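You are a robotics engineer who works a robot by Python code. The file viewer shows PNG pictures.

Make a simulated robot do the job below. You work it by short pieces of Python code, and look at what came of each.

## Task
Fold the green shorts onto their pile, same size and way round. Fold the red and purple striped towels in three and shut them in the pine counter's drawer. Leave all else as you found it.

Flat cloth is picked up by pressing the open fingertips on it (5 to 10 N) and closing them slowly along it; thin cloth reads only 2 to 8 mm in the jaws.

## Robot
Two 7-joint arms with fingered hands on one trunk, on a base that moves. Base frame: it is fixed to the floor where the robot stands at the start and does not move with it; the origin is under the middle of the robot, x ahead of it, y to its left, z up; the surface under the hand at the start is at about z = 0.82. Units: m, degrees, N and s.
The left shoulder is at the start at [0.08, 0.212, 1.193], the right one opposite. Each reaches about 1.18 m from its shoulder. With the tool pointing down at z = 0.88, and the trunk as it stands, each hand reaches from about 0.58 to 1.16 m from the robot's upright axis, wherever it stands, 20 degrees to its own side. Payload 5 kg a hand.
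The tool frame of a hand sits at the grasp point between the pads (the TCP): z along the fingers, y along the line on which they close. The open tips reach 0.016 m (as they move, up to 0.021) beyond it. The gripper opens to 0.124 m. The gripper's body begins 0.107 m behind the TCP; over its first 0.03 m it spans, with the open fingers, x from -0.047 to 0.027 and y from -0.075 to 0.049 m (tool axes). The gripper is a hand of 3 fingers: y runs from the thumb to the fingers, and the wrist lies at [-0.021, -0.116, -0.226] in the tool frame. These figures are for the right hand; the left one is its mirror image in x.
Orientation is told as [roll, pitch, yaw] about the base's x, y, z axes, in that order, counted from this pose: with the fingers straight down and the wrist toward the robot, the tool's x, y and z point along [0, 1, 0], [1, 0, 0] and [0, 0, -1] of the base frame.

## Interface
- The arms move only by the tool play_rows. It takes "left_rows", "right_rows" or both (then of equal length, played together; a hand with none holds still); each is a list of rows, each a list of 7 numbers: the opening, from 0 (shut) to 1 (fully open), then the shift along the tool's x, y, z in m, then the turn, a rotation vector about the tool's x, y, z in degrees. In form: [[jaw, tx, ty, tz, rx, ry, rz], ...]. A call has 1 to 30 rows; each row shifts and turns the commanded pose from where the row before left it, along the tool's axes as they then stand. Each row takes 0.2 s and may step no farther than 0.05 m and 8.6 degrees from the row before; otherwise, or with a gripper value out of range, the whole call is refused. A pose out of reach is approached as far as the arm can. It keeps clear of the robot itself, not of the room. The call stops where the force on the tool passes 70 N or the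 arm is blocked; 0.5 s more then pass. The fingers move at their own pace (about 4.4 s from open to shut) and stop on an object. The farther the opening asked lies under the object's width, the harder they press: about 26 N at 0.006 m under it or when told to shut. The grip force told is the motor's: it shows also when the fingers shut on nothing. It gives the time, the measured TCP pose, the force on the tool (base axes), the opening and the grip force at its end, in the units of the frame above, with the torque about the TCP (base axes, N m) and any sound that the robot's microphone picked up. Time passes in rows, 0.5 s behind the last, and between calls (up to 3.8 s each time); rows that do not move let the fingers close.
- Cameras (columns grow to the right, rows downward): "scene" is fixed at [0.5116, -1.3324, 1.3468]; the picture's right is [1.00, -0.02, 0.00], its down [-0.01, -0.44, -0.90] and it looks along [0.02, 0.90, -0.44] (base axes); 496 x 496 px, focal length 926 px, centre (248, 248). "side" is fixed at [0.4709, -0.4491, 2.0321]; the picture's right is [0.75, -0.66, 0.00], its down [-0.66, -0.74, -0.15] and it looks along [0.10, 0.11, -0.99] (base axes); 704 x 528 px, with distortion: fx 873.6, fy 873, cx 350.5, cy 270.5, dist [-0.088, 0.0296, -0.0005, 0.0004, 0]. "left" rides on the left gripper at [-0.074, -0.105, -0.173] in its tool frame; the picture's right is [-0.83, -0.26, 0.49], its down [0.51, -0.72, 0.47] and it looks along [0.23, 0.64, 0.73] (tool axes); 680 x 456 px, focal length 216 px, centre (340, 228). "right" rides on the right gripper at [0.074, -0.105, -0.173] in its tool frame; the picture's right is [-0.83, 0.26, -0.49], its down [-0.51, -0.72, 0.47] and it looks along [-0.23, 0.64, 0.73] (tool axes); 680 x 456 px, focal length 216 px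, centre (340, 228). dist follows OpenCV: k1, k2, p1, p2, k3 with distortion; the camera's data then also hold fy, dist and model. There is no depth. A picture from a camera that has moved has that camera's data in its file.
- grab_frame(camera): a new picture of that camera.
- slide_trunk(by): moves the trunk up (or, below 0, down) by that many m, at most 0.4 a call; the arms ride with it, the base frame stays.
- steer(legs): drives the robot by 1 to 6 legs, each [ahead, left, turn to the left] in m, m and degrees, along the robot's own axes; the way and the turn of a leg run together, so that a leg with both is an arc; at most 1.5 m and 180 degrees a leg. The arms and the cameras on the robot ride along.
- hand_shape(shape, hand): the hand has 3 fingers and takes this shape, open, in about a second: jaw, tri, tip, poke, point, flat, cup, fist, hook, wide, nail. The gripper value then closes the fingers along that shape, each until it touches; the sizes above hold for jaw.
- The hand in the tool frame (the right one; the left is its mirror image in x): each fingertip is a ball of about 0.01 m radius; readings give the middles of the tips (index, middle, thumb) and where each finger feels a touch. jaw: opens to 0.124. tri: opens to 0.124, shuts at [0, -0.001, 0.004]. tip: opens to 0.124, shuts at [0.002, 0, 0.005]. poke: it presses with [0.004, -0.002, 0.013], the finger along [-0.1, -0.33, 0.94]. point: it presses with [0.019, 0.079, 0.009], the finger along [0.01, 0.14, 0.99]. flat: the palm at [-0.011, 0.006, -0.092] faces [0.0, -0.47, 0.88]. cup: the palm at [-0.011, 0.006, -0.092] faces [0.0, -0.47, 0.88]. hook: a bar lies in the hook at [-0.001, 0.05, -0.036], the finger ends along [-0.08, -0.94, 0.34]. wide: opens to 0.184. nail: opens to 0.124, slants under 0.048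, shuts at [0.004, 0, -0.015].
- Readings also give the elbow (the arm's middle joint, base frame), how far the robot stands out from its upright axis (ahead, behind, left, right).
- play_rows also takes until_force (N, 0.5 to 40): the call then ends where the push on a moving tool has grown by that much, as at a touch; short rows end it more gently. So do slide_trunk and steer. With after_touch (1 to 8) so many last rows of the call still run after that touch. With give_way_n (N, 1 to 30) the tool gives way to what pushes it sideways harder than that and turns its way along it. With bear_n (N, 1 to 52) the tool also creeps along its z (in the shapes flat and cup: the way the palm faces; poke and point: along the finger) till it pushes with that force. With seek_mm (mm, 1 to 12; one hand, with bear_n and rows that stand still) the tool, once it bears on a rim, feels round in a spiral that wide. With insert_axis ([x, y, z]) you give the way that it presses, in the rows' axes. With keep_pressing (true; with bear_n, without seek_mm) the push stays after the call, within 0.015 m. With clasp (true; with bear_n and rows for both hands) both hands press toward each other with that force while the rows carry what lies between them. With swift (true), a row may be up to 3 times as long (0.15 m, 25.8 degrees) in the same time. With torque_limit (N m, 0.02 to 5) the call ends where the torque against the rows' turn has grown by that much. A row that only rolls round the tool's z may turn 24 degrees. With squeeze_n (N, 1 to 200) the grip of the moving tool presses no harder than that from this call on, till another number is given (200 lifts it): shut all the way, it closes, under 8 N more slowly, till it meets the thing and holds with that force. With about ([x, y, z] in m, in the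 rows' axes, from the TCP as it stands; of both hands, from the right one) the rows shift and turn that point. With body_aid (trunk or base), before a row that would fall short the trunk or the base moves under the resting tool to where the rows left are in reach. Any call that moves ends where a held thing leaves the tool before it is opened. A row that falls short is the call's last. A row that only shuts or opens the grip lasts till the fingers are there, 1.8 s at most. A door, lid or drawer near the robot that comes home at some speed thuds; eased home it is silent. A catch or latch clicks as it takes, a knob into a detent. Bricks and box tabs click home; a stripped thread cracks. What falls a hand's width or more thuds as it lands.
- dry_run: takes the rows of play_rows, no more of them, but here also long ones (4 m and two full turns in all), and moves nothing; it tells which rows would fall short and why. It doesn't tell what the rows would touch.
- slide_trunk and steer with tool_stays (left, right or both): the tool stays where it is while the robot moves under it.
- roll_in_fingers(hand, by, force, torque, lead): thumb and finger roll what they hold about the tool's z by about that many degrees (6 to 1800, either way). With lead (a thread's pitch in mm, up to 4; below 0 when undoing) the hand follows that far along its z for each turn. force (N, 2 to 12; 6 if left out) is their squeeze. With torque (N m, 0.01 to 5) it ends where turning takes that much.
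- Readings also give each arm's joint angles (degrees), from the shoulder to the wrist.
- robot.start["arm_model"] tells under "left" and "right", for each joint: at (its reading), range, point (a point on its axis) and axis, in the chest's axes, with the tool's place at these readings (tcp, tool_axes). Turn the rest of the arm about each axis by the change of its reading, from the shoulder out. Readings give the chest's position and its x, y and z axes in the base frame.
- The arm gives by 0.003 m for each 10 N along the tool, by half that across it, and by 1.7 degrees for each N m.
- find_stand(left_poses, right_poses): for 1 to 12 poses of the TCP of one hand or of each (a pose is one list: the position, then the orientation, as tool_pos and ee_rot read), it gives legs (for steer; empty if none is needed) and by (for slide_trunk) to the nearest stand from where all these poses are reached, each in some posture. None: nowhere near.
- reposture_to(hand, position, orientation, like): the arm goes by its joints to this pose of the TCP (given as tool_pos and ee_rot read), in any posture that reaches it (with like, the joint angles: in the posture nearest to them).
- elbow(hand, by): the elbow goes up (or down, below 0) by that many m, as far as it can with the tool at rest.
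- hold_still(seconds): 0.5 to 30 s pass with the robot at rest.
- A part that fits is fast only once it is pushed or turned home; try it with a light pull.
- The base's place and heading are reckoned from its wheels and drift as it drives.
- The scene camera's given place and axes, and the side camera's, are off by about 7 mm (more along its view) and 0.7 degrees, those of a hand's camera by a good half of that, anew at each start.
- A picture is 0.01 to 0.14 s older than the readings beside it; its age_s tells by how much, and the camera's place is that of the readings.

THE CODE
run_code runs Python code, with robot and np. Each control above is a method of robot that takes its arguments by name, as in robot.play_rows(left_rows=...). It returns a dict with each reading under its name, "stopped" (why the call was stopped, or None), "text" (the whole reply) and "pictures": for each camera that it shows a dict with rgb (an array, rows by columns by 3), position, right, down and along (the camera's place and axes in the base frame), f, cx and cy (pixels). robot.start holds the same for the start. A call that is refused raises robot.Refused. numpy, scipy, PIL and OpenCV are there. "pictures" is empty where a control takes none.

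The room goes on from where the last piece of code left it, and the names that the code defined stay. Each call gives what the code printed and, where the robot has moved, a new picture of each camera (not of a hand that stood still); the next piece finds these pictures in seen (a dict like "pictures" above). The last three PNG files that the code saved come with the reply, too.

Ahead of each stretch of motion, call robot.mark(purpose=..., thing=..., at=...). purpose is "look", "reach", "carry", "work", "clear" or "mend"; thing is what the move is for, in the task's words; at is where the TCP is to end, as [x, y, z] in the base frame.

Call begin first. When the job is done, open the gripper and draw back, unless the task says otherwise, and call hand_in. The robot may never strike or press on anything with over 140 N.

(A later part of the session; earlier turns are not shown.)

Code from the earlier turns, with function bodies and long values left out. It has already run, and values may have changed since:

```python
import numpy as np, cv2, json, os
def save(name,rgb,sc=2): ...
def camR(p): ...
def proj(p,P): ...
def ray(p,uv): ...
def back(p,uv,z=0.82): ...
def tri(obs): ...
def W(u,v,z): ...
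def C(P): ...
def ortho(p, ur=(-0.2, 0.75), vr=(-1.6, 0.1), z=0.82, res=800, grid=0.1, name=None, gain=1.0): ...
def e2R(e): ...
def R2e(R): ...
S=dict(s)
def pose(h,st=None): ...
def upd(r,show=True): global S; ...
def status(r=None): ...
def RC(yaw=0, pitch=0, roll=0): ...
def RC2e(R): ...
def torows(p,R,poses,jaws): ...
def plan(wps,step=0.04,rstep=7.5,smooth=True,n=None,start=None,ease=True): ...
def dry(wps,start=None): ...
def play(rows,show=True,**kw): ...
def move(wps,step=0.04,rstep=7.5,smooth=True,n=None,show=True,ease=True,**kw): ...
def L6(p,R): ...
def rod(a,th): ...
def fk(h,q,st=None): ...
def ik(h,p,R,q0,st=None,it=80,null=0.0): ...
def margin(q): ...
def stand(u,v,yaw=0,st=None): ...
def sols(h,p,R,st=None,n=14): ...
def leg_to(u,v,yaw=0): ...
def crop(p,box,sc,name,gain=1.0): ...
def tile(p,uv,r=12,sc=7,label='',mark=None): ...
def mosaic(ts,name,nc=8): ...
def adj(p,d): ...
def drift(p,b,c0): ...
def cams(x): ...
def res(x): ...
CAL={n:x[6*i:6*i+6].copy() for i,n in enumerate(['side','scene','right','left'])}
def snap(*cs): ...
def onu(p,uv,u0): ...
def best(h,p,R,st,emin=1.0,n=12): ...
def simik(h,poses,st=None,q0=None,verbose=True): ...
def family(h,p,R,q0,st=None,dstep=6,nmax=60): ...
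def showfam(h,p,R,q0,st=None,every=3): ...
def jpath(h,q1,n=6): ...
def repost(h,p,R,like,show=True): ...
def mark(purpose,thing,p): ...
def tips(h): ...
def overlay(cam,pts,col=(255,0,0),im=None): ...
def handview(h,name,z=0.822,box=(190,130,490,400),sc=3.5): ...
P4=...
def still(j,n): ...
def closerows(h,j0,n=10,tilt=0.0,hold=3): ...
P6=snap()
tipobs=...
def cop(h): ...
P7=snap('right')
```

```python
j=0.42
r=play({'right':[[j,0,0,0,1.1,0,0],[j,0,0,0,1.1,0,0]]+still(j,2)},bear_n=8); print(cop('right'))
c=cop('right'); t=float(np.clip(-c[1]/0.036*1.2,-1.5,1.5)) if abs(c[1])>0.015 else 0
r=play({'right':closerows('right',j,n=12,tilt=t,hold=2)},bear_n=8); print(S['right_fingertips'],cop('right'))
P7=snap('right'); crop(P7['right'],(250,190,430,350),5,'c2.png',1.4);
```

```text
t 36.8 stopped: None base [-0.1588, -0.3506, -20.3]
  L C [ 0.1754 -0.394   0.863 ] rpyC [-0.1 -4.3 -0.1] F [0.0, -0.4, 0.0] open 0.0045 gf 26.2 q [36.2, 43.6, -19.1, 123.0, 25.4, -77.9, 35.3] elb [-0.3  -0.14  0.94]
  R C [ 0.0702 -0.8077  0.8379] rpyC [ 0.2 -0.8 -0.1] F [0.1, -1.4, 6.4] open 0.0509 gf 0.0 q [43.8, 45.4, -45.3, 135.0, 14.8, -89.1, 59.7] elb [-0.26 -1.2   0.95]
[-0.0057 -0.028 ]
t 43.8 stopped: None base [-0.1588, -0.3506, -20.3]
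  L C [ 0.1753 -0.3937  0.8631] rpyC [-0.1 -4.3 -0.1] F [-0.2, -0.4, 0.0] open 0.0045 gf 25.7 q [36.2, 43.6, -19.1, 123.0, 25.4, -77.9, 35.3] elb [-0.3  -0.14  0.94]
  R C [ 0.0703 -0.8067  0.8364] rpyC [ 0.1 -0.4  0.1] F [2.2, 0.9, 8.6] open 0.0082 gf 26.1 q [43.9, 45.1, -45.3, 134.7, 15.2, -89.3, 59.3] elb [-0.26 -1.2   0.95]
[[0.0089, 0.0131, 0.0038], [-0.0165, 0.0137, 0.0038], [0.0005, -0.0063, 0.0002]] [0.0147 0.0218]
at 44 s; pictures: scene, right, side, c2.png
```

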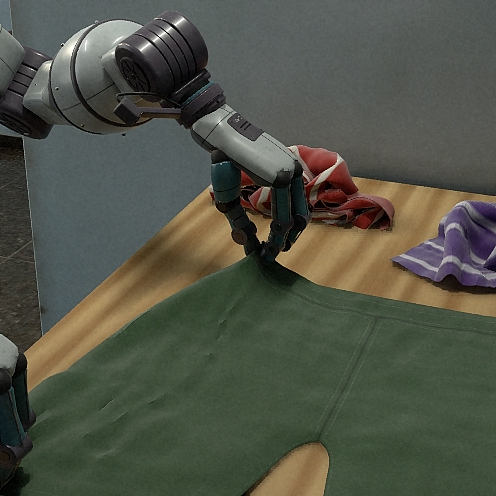

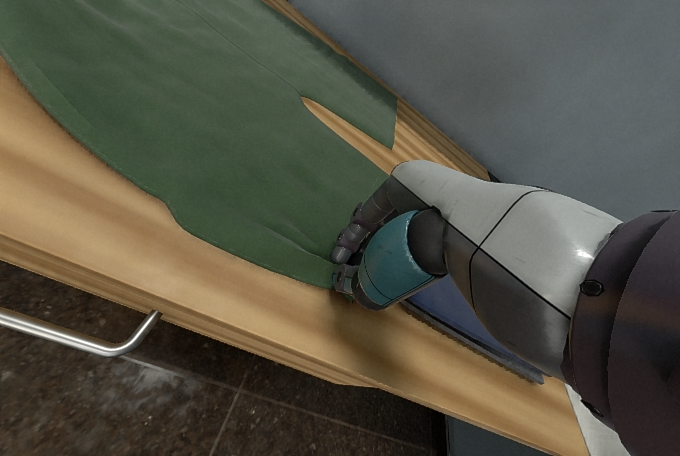

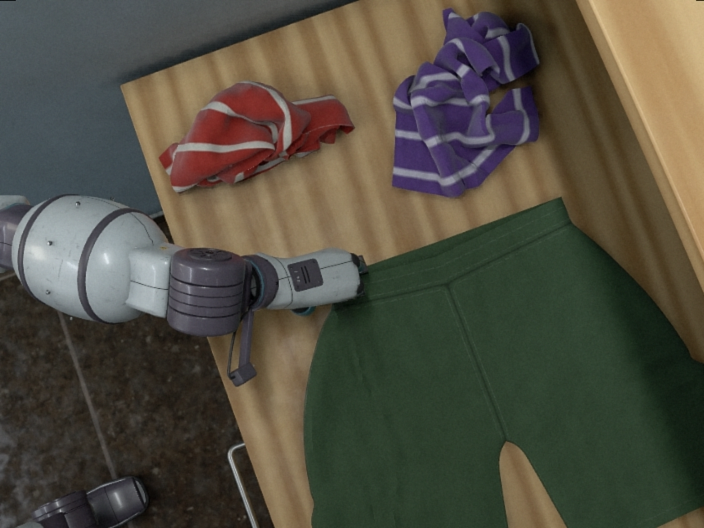

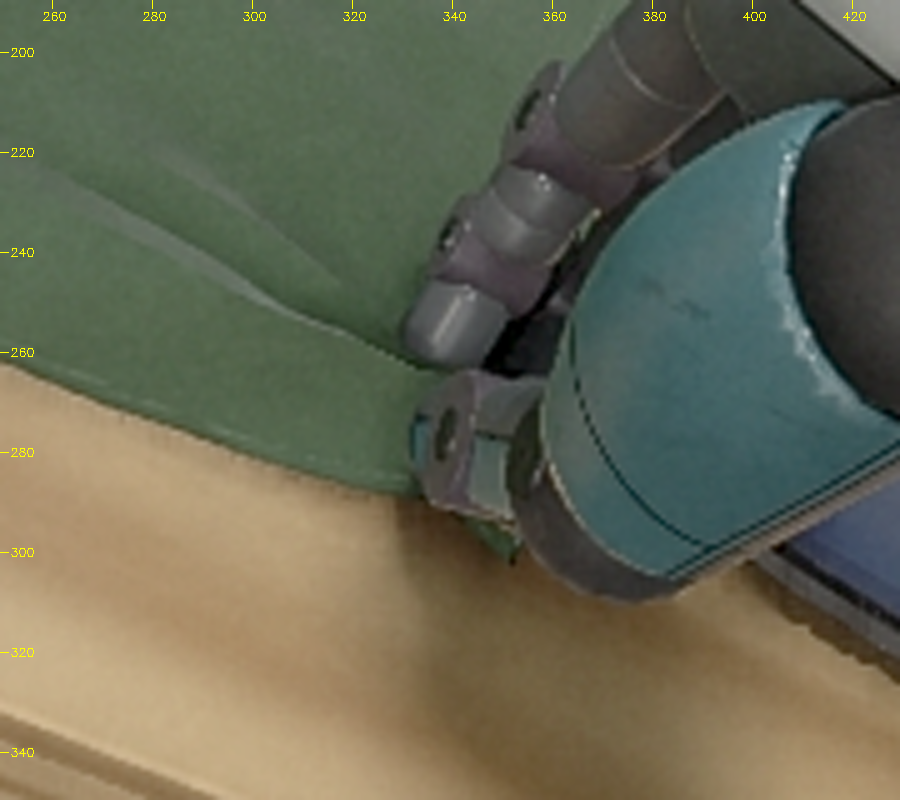

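```python
def arc(uc,r,v,angs,z0=0.832,pitch=None,jaw=0):
    return [(W(uc-r*np.cos(np.radians(a)),v,z0+r*np.sin(np.radians(a))),RC(0,pitch[i]),jaw) for i,a in enumerate(angs)]
wp={'left':arc(0.333,0.163,-0.394,[18,35,55,70],pitch=[-5,-8,-12,-12]),'right':arc(0.325,0.25,-0.807,[10,30,55,76],pitch=[-2,-8,-12,-12])}
rows,ps=plan(wp,step=0.03); print(len(rows['left']))
r=robot.dry_run(left_rows=rows['left'],right_rows=rows['right']); print(r['text'].split('\n')[0])
if 'fall short' not in r['text']:
    mark('work','green shorts',wp['right'][-1][0]); play(rows)
    P8=snap(); ortho(P8['side'],ur=(-0.05,0.7),vr=(-0.95,-0.25),res=1200,z=0.823,grid=0.05,name='c1.png',gain=1.4)
```

```text
12
every row is in reach
t 46.6 stopped: None base [-0.1588, -0.3507, -20.3]
  L C [ 0.2777 -0.3942  0.9845] rpyC [ -0.2 -11.9  -0.2] F [-0.4, -0.7, -0.1] open 0.0045 gf 25.8 q [52.5, 39.8, -19.8, 116.8, 27.5, -81.1, 31.3] elb [-0.2  -0.16  0.96]
  R C [ 0.2664 -0.808   1.0685] rpyC [ -0.3 -11.5  -0. ] F [0.3, 0.2, -0.8] open 0.005 gf 25.9 q [71.2, 35.8, -37.8, 121.0, 26.3, -96.1, 47.2] elb [-0.09 -1.14  1.02]
at 47 s; pictures: scene, right, left, side, c1.png
```

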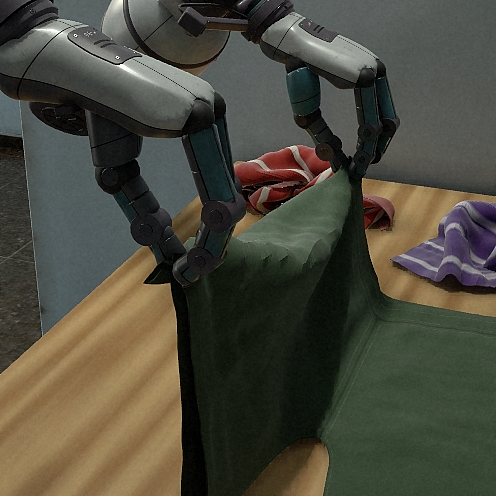

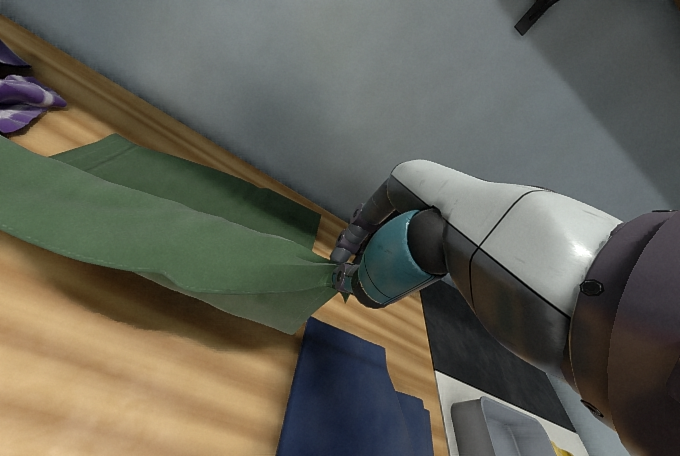

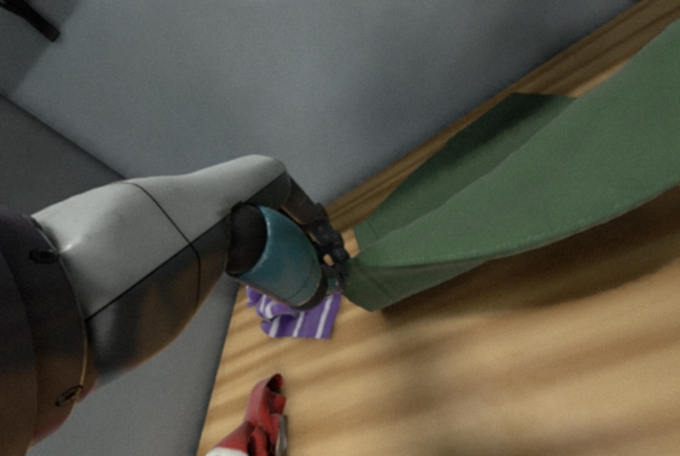

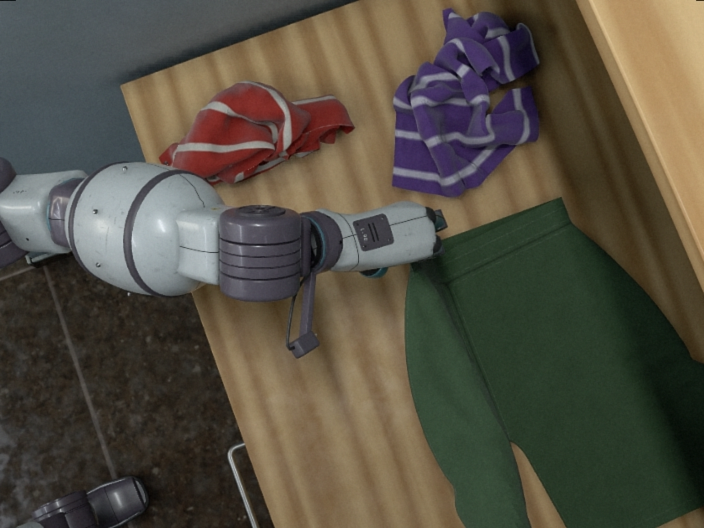

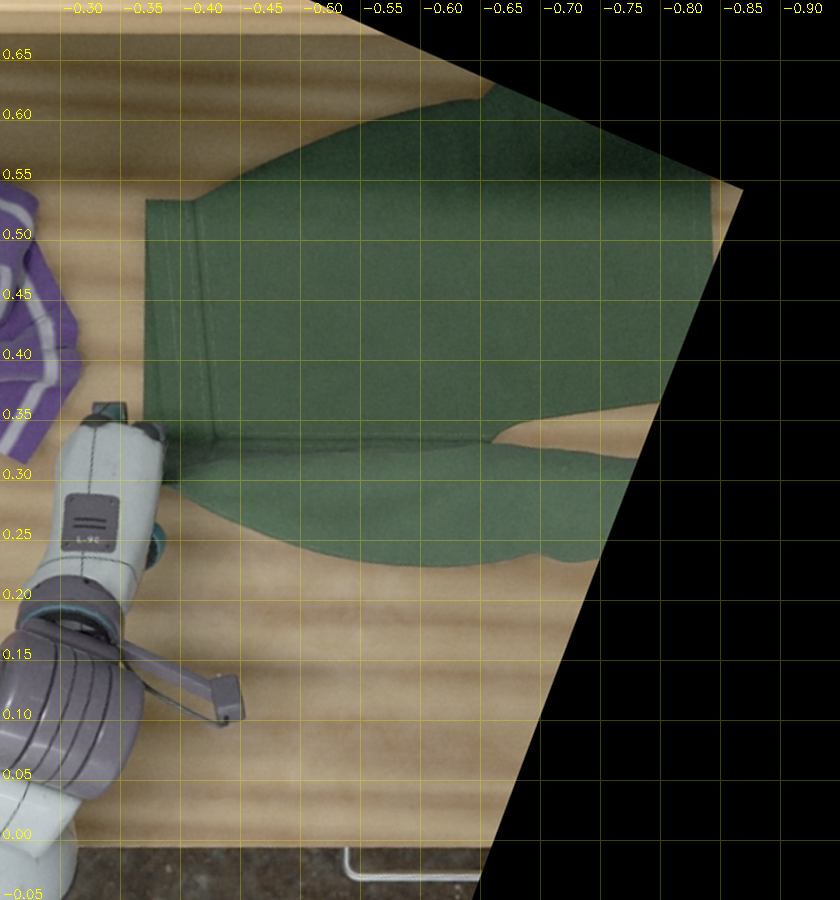

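```python
print('far hem outer',C(back(P8['right'],(321,213),0.823)),'far waist',C(back(P8['right'],(113,133),0.825)))
mark('work','green shorts',W(0.386,-0.808,1.068))
upd(robot.steer(legs=[leg_to(-0.35,-0.676,0.8)])); print(C(S['robot x, y, heading'][:2]+[0]))
P9=snap(); ortho(P9['side'],ur=(-0.05,0.7),vr=(-0.95,-0.25),res=1200,z=0.823,grid=0.05,name='c1.png',gain=1.4);
```

```text
far hem outer [ 0.662  -0.8274  0.823 ] far waist [ 0.5176 -0.3623  0.825 ]
t 49.0 stopped: None base [-0.0491, -0.3906, -20.1]
  L C [ 0.3955 -0.3908  0.9852] rpyC [ -0.2 -12.   -0. ] F [-0.1, -0.9, -0.2] open 0.0045 gf 26.2 q [52.5, 39.7, -19.8, 116.8, 27.5, -81.1, 31.3] elb [-0.09 -0.16  0.96]
  R C [ 0.3843 -0.8049  1.069 ] rpyC [ -0.  -11.4   0.1] F [0.3, 0.1, -0.7] open 0.005 gf 26.2 q [71.1, 35.9, -37.6, 121.1, 26.6, -96.0, 47.3] elb [ 0.03 -1.14  1.02]
[-0.3523 -0.6739  0.    ]
at 49 s; pictures: scene, right, left, side, c1.png
```

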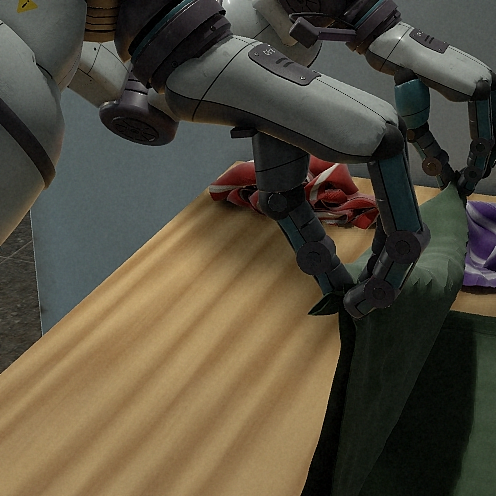

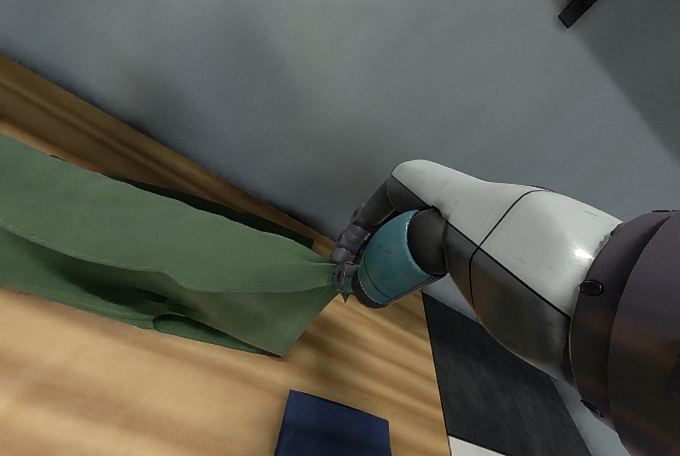

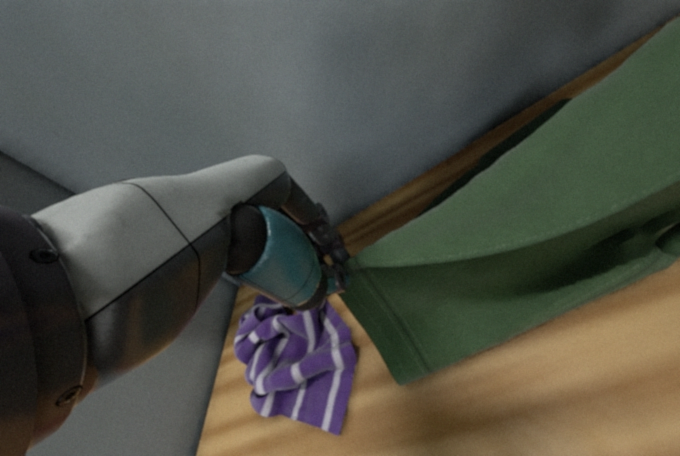

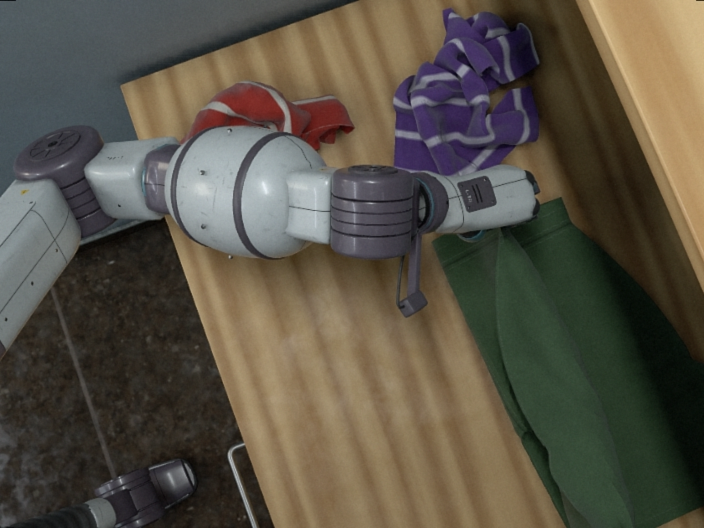

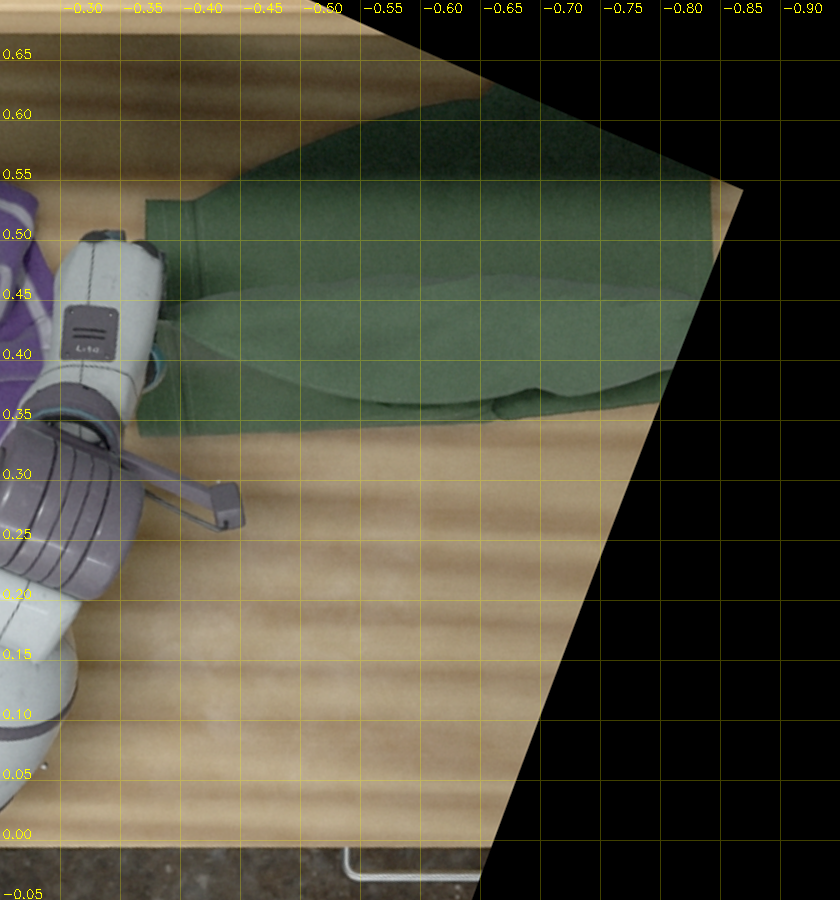

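```python
wp={'left':[(W(0.455,-0.395,0.94),RC(0,0),0),(W(0.498,-0.397,0.875),RC(0,14),0)],'right':[(W(0.50,-0.807,0.995),RC(0,-3),0),(W(0.572,-0.808,0.885),RC(0,5),0)]}
rows,ps=plan(wp,step=0.028); print(len(rows['left']))
r=robot.dry_run(left_rows=rows['left'],right_rows=rows['right']); print(r['text'].split('\n')[0])
if 'fall short' not in r['text']:
    mark('work','green shorts',wp['right'][-1][0]); play(rows)
    P9=snap(); ortho(P9['side'],ur=(0.2,0.7),vr=(-0.95,-0.25),res=1600,z=0.826,grid=0.05,name='c1.png',gain=1.6);crop(P9['right'],(0,60,450,400),3,'c2.png',1.5);crop(P9['left'],(250,60,680,400),3,'c3.png',1.5)
```

```text
11
every row is in reach
t 56.0 stopped: None base [-0.049, -0.3906, -20.1]
  L C [ 0.4984 -0.3972  0.8743] rpyC [-0.1 14.2 -0.1] F [0.4, -0.2, 0.3] open 0.0043 gf 26.2 q [69.6, 27.5, -29.4, 79.3, 34.6, -88.5, 19.2] elb [ 0.04 -0.25  1.  ]
  R C [ 0.5725 -0.8082  0.8849] rpyC [ 0.2  5.  -0.1] F [-0.4, -0.2, -0.2] open 0.005 gf 26.3 q [77.0, 22.0, -42.1, 73.7, 30.5, -77.9, 31.2] elb [ 0.09 -1.03  1.03]
at 56 s; pictures: scene, right, left, side, c1.png, c2.png, c3.png
```

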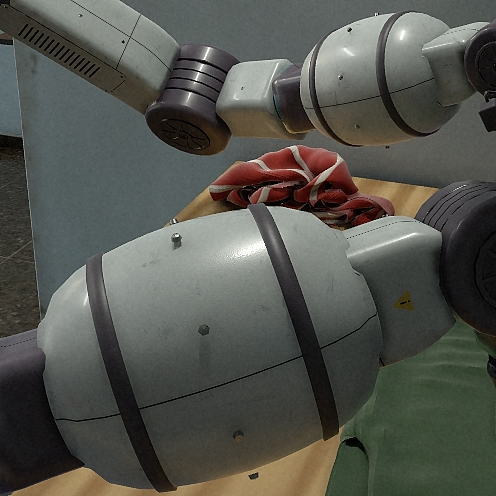

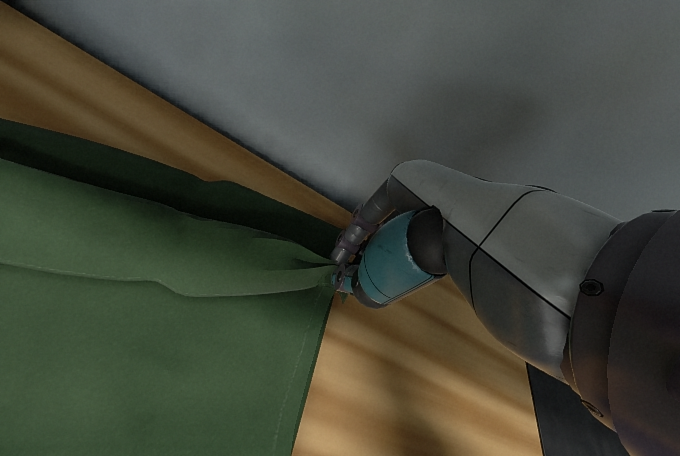

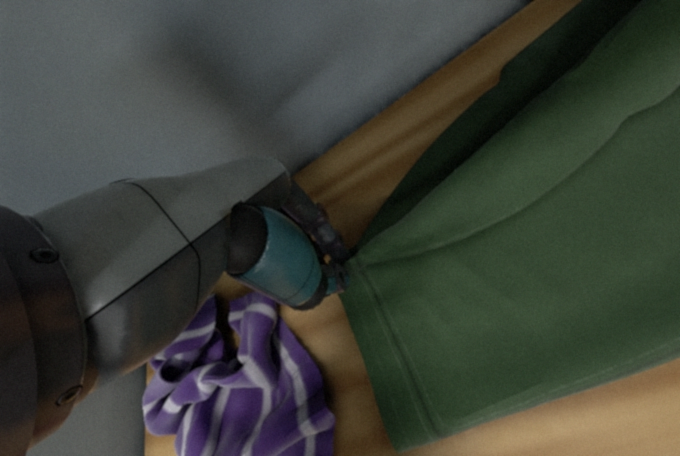

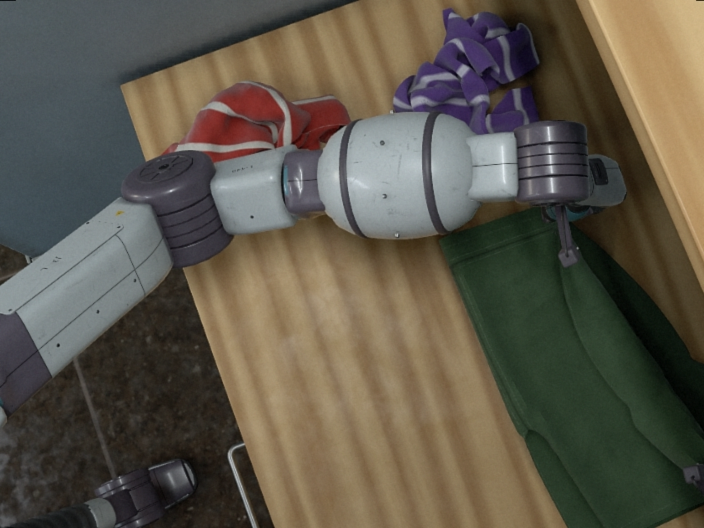

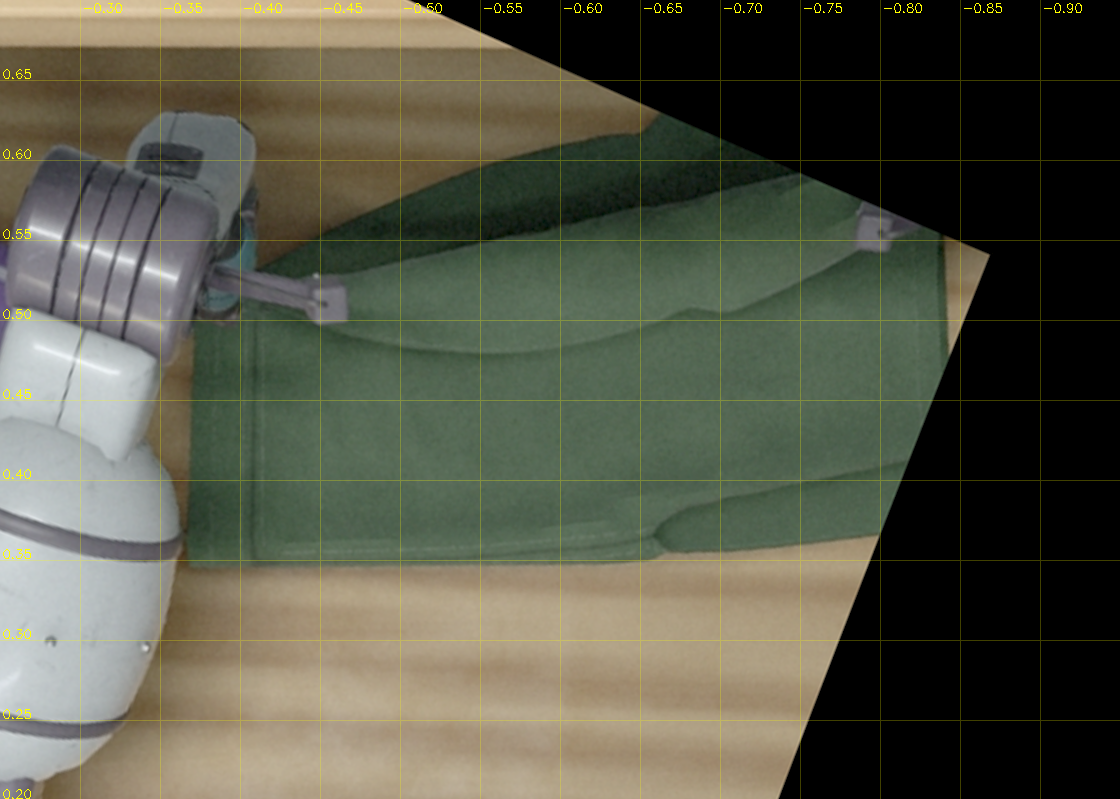

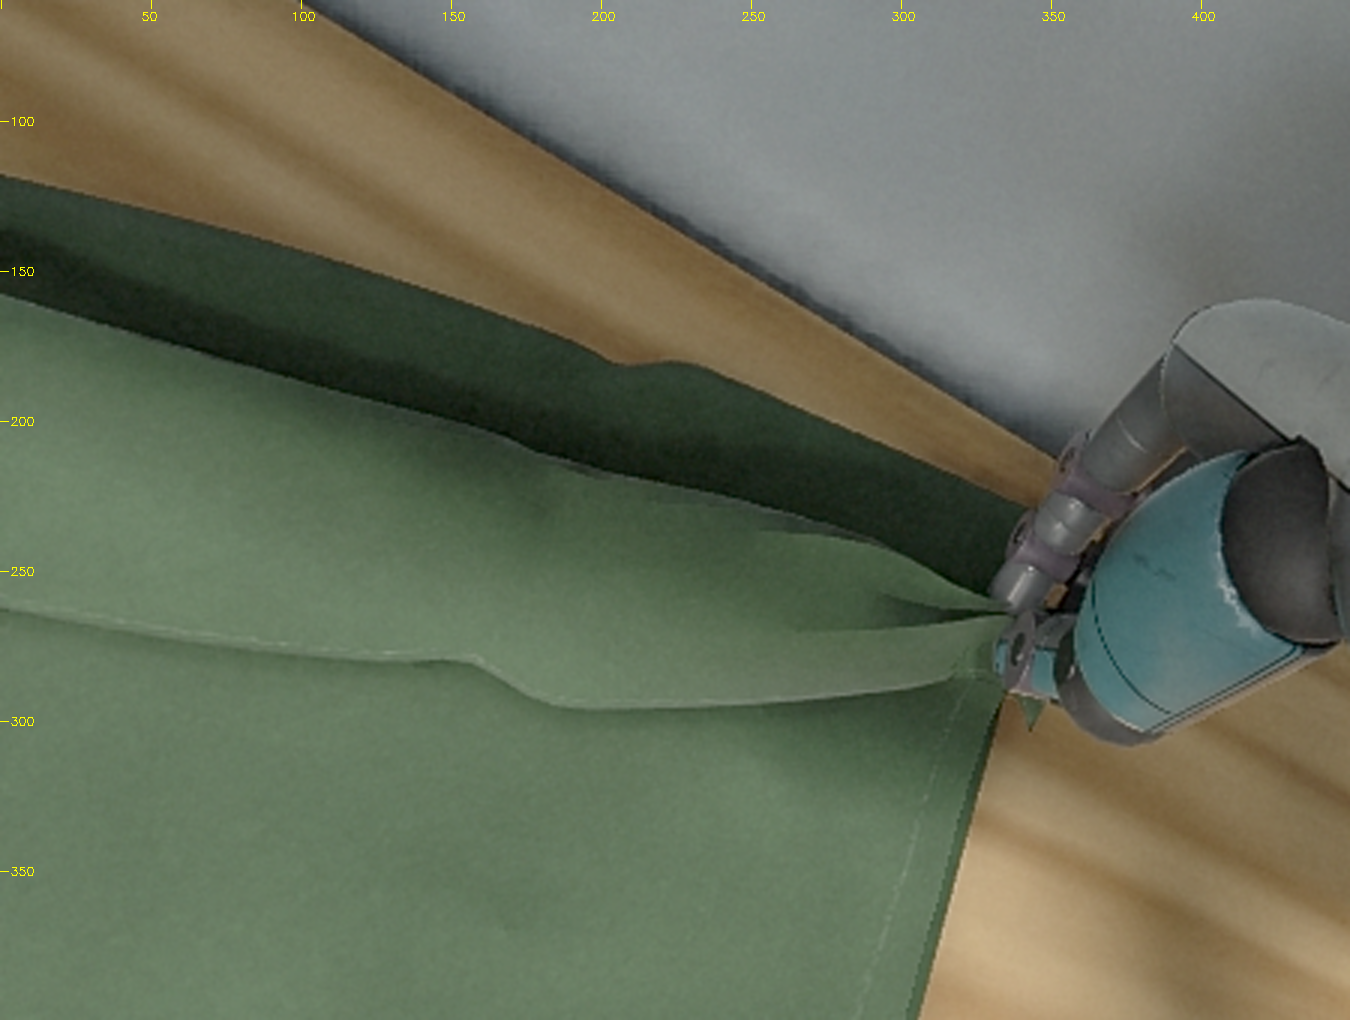

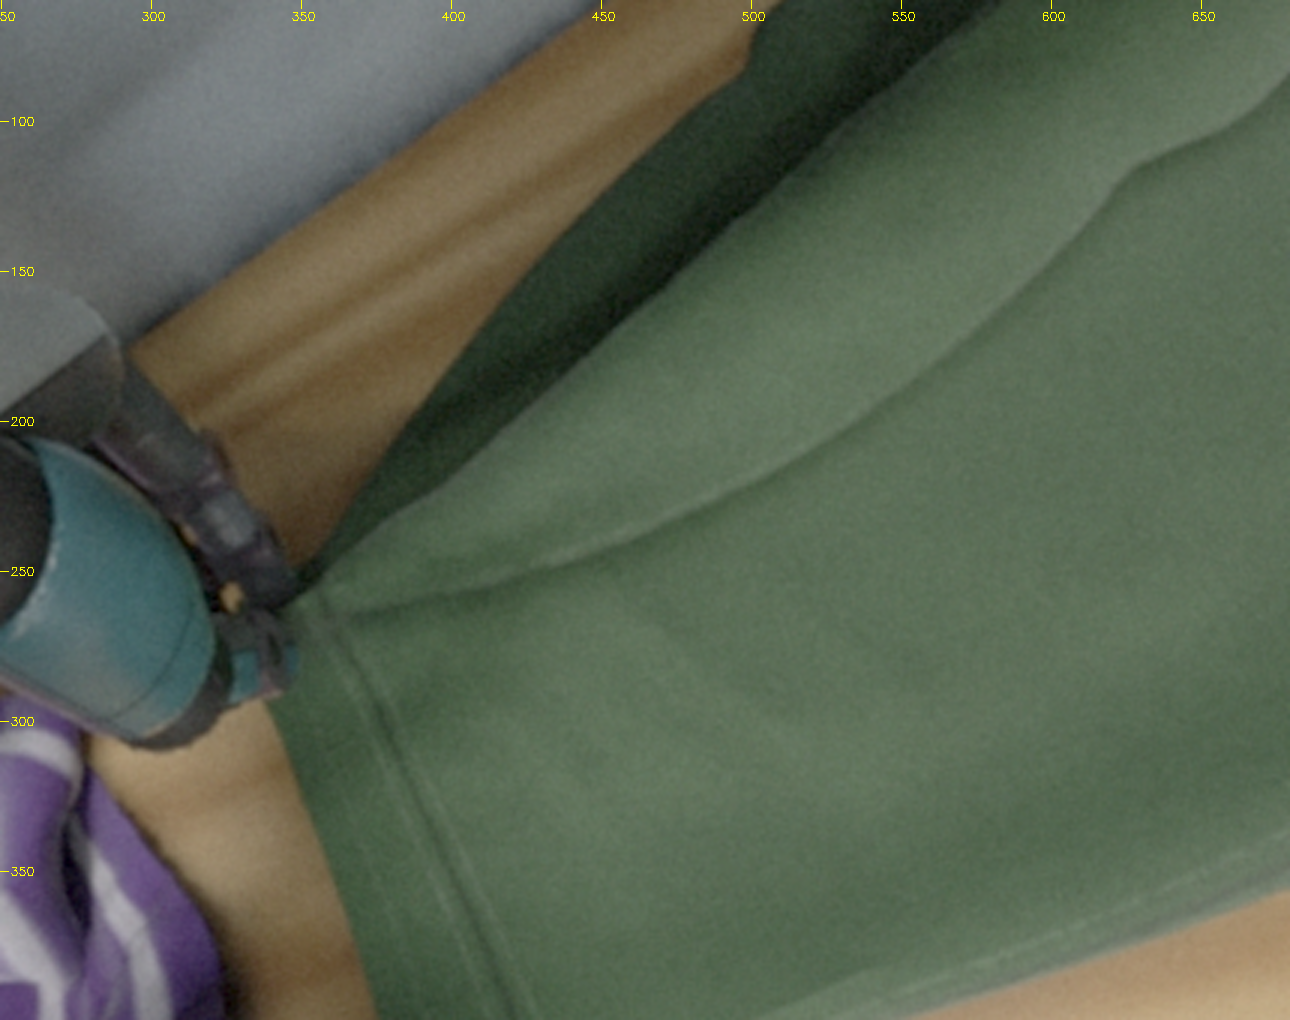

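```python
wp={'left':[(W(0.482,-0.397,0.876),RC(0,18),0),(W(0.478,-0.397,0.86),RC(0,20),0)],'right':[(W(0.542,-0.809,0.888),RC(0,10),0),(W(0.538,-0.809,0.868),RC(0,14),0)]}
mark('work','green shorts',wp['right'][-1][0]); move(wp,step=0.012)
P9=snap(); ortho(P9['side'],ur=(0.2,0.7),vr=(-0.95,-0.25),res=1600,z=0.826,grid=0.05,name='c1.png',gain=1.6);
```

```text
t 58.1 stopped: None base [-0.049, -0.3906, -20.1]
  L C [ 0.4778 -0.3965  0.8605] rpyC [ 0. 20. -0.] F [0.6, -0.1, 0.3] open 0.0043 gf 26.6 q [69.6, 27.2, -29.8, 78.0, 36.2, -92.7, 19.0] elb [ 0.04 -0.25  1.  ]
  R C [ 0.5382 -0.8092  0.8676] rpyC [-0.4 13.9 -0.1] F [0.0, -0.3, -0.3] open 0.005 gf 25.8 q [77.5, 21.9, -43.1, 72.6, 35.1, -84.9, 30.4] elb [ 0.1  -1.03  1.03]
at 58 s; pictures: scene, right, left, side, c1.png
```

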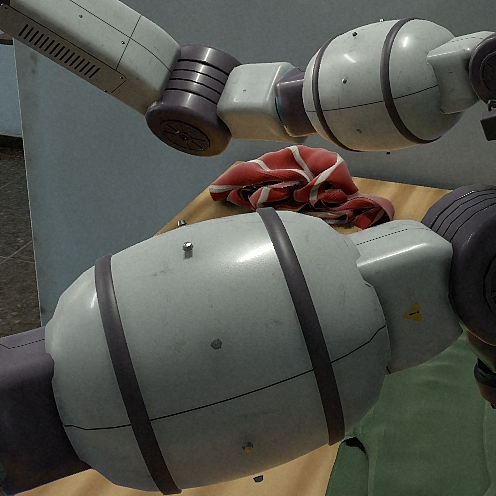

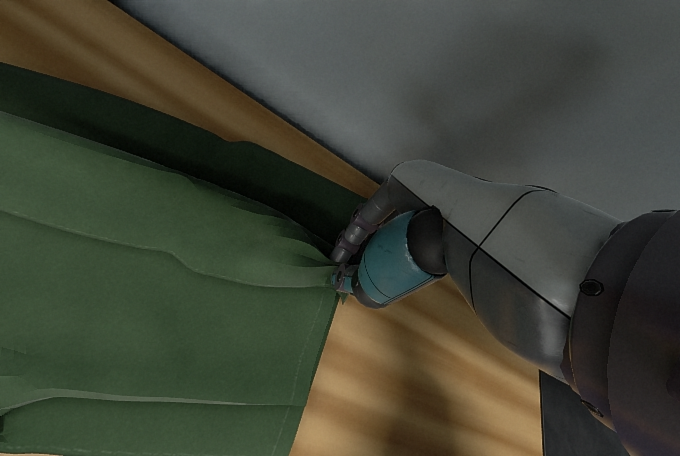

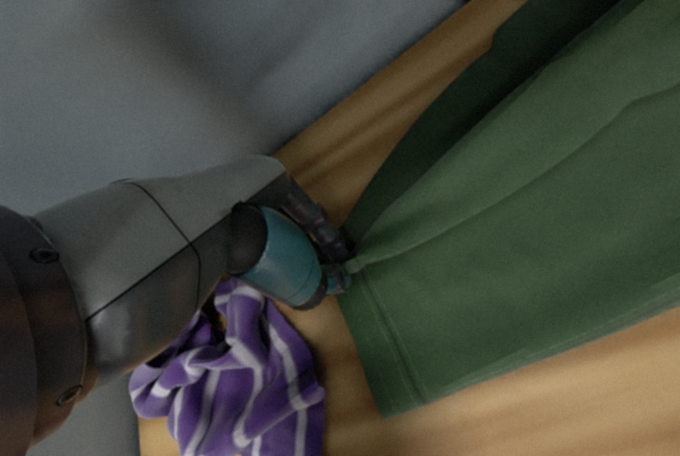

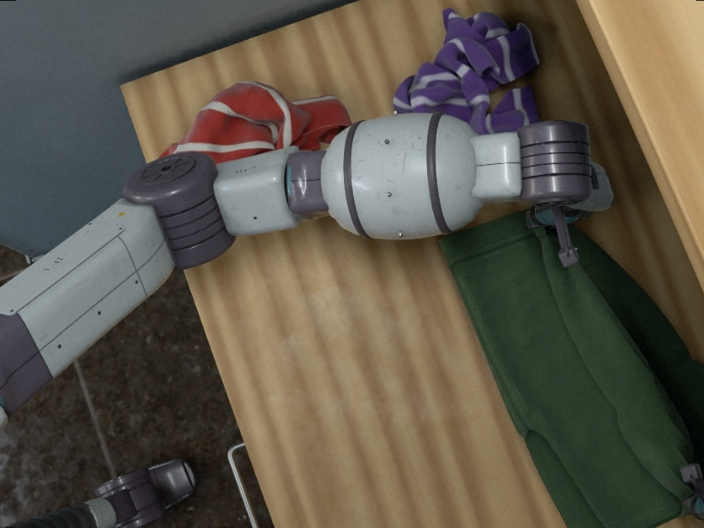

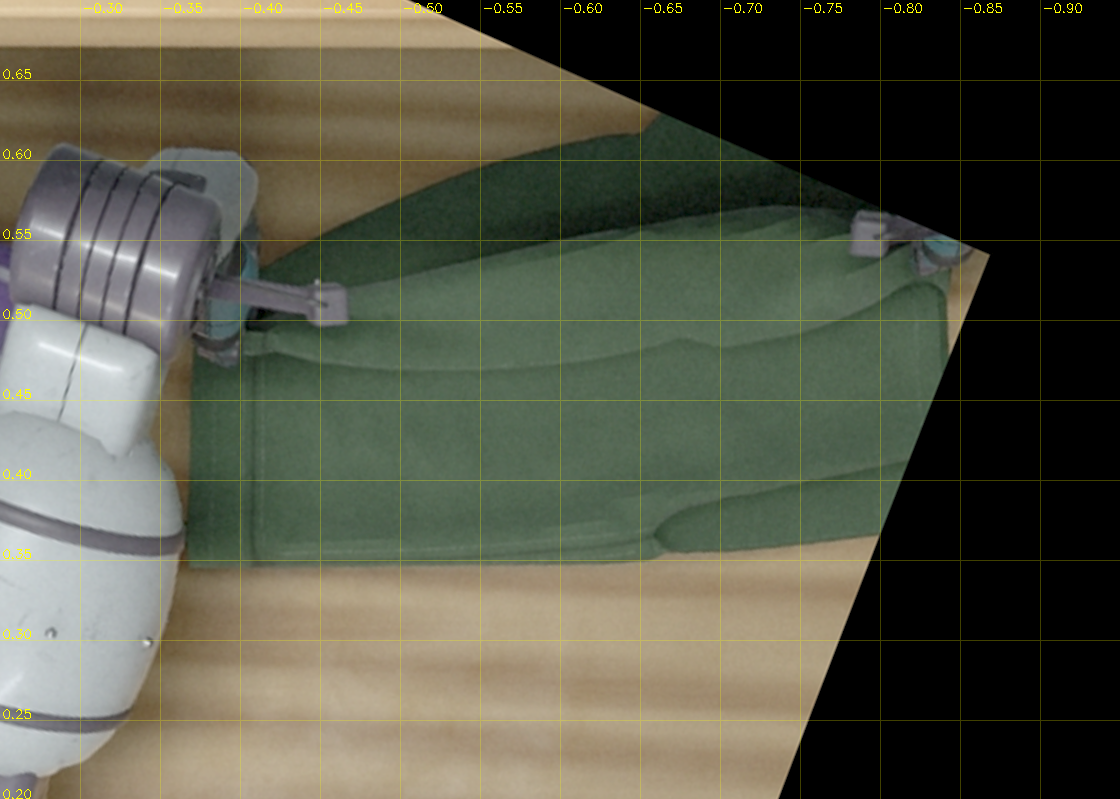

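```python
wp={'left':[(W(0.42,-0.397,0.935),RC(0,12),0),(W(0.322,-0.397,0.972),RC(0,5),0)],'right':[(W(0.45,-0.809,0.98),RC(0,10),0),(W(0.322,-0.809,1.03),RC(0,3),0)]}
rows,ps=plan(wp,step=0.03); print(len(rows['left']))
r=robot.dry_run(left_rows=rows['left'],right_rows=rows['right']); print(r['text'].split('\n')[0])
if 'fall short' not in r['text']:
    mark('mend','green shorts',wp['right'][-1][0]); play(rows)
    P9=snap(); ortho(P9['side'],ur=(0.2,0.7),vr=(-0.95,-0.25),res=1600,z=0.826,grid=0.05,name='c1.png',gain=1.6);
```

```text
11
every row is in reach
t 60.7 stopped: None base [-0.049, -0.3906, -20.1]
  L C [ 0.3216 -0.3975  0.9712] rpyC [0.1 4.6 0.3] F [0.5, -0.7, 0.2] open 0.0043 gf 26.0 q [54.1, 40.1, -20.1, 119.3, 36.9, -98.5, 32.9] elb [-0.08 -0.16  0.97]
  R C [ 0.3219 -0.8097  1.0308] rpyC [ 0.   2.9 -0. ] F [0.0, 0.0, -1.0] open 0.005 gf 25.7 q [69.1, 36.1, -36.2, 122.5, 36.8, -106.0, 48.9] elb [ 0.02 -1.14  1.02]
at 61 s; pictures: scene, right, left, side, c1.png
```

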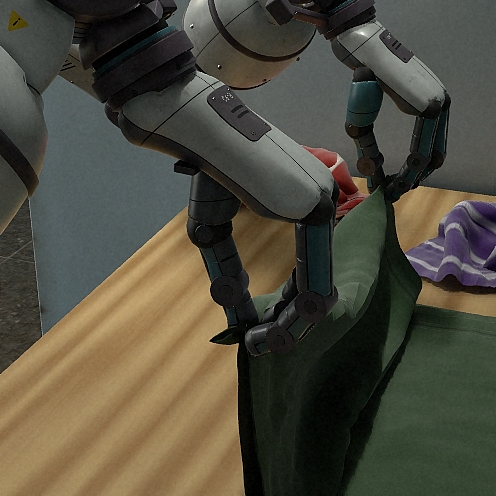

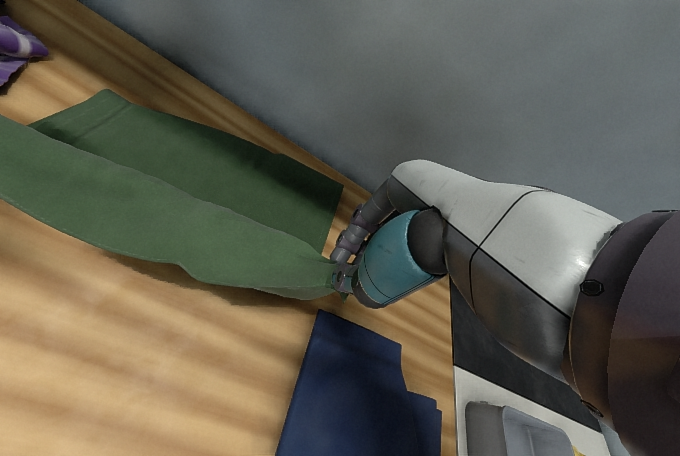

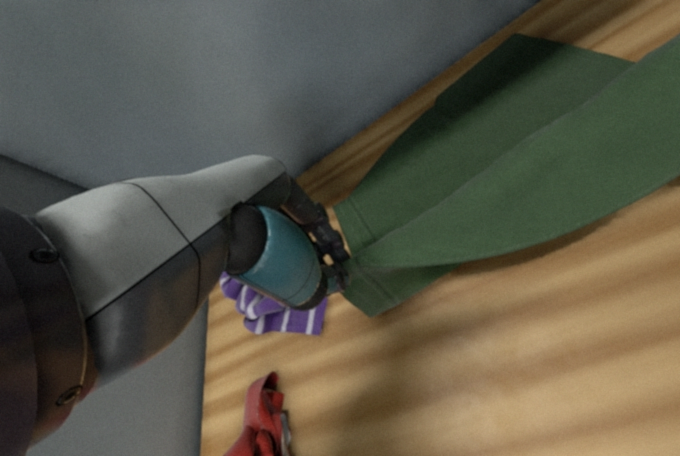

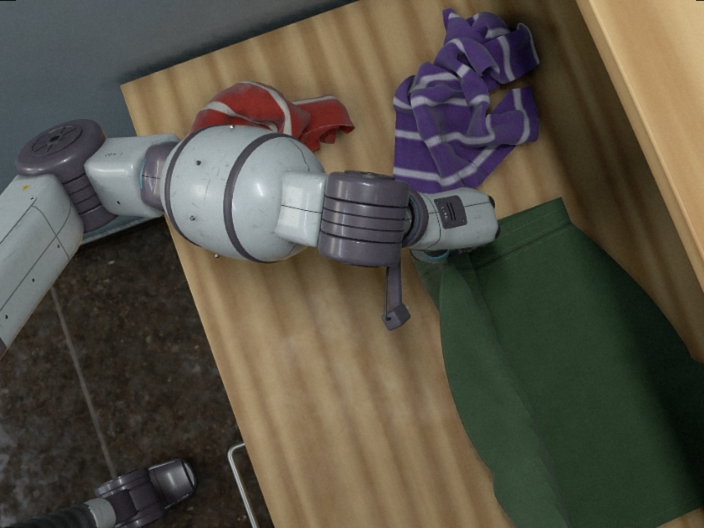

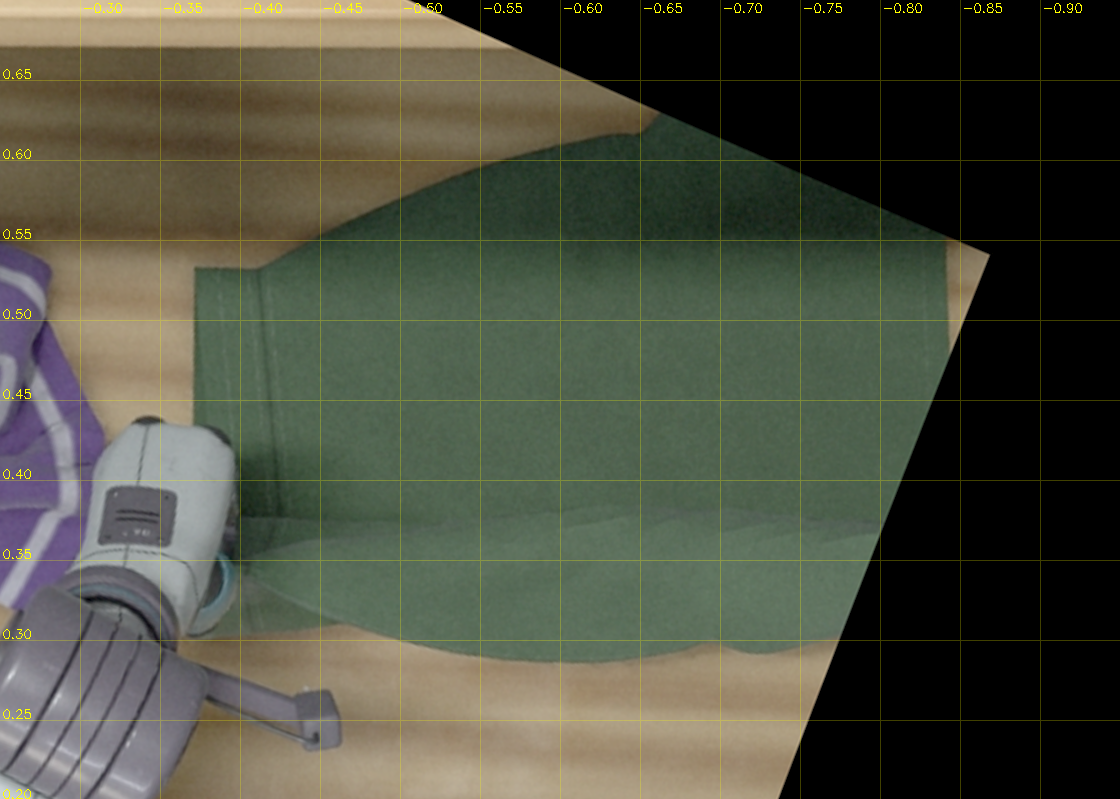

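```python
wp={'left':[(W(0.35,-0.397,0.962),RC(0,8),0),(W(0.42,-0.397,0.915),RC(0,16),0),(W(0.474,-0.397,0.87),RC(0,22),0)],'right':[(W(0.365,-0.809,1.005),RC(0,6),0),(W(0.455,-0.809,0.935),RC(0,12),0),(W(0.533,-0.809,0.875),RC(0,16),0)]}
mark('work','green shorts',wp['right'][-1][0]); move(wp,step=0.025)
P9=snap(); ortho(P9['side'],ur=(0.2,0.7),vr=(-0.95,-0.25),res=1600,z=0.826,grid=0.05,name='c1.png',gain=1.6);
```

```text
t 64.1 stopped: None base [-0.049, -0.3906, -20.1]
  L C [ 0.4734 -0.3984  0.8694] rpyC [-0.2 22.3 -0.3] F [0.0, 0.0, 0.2] open 0.0043 gf 26.3 q [70.9, 27.0, -30.2, 77.2, 37.5, -95.3, 18.7] elb [ 0.04 -0.25  1.  ]
  R C [ 0.5331 -0.8082  0.8744] rpyC [ 0.1 16.2  0.4] F [-0.3, -0.2, 0.0] open 0.005 gf 26.1 q [78.2, 21.5, -42.6, 71.9, 36.7, -87.0, 29.5] elb [ 0.1  -1.03  1.03]
at 64 s; pictures: scene, right, left, side, c1.png
```

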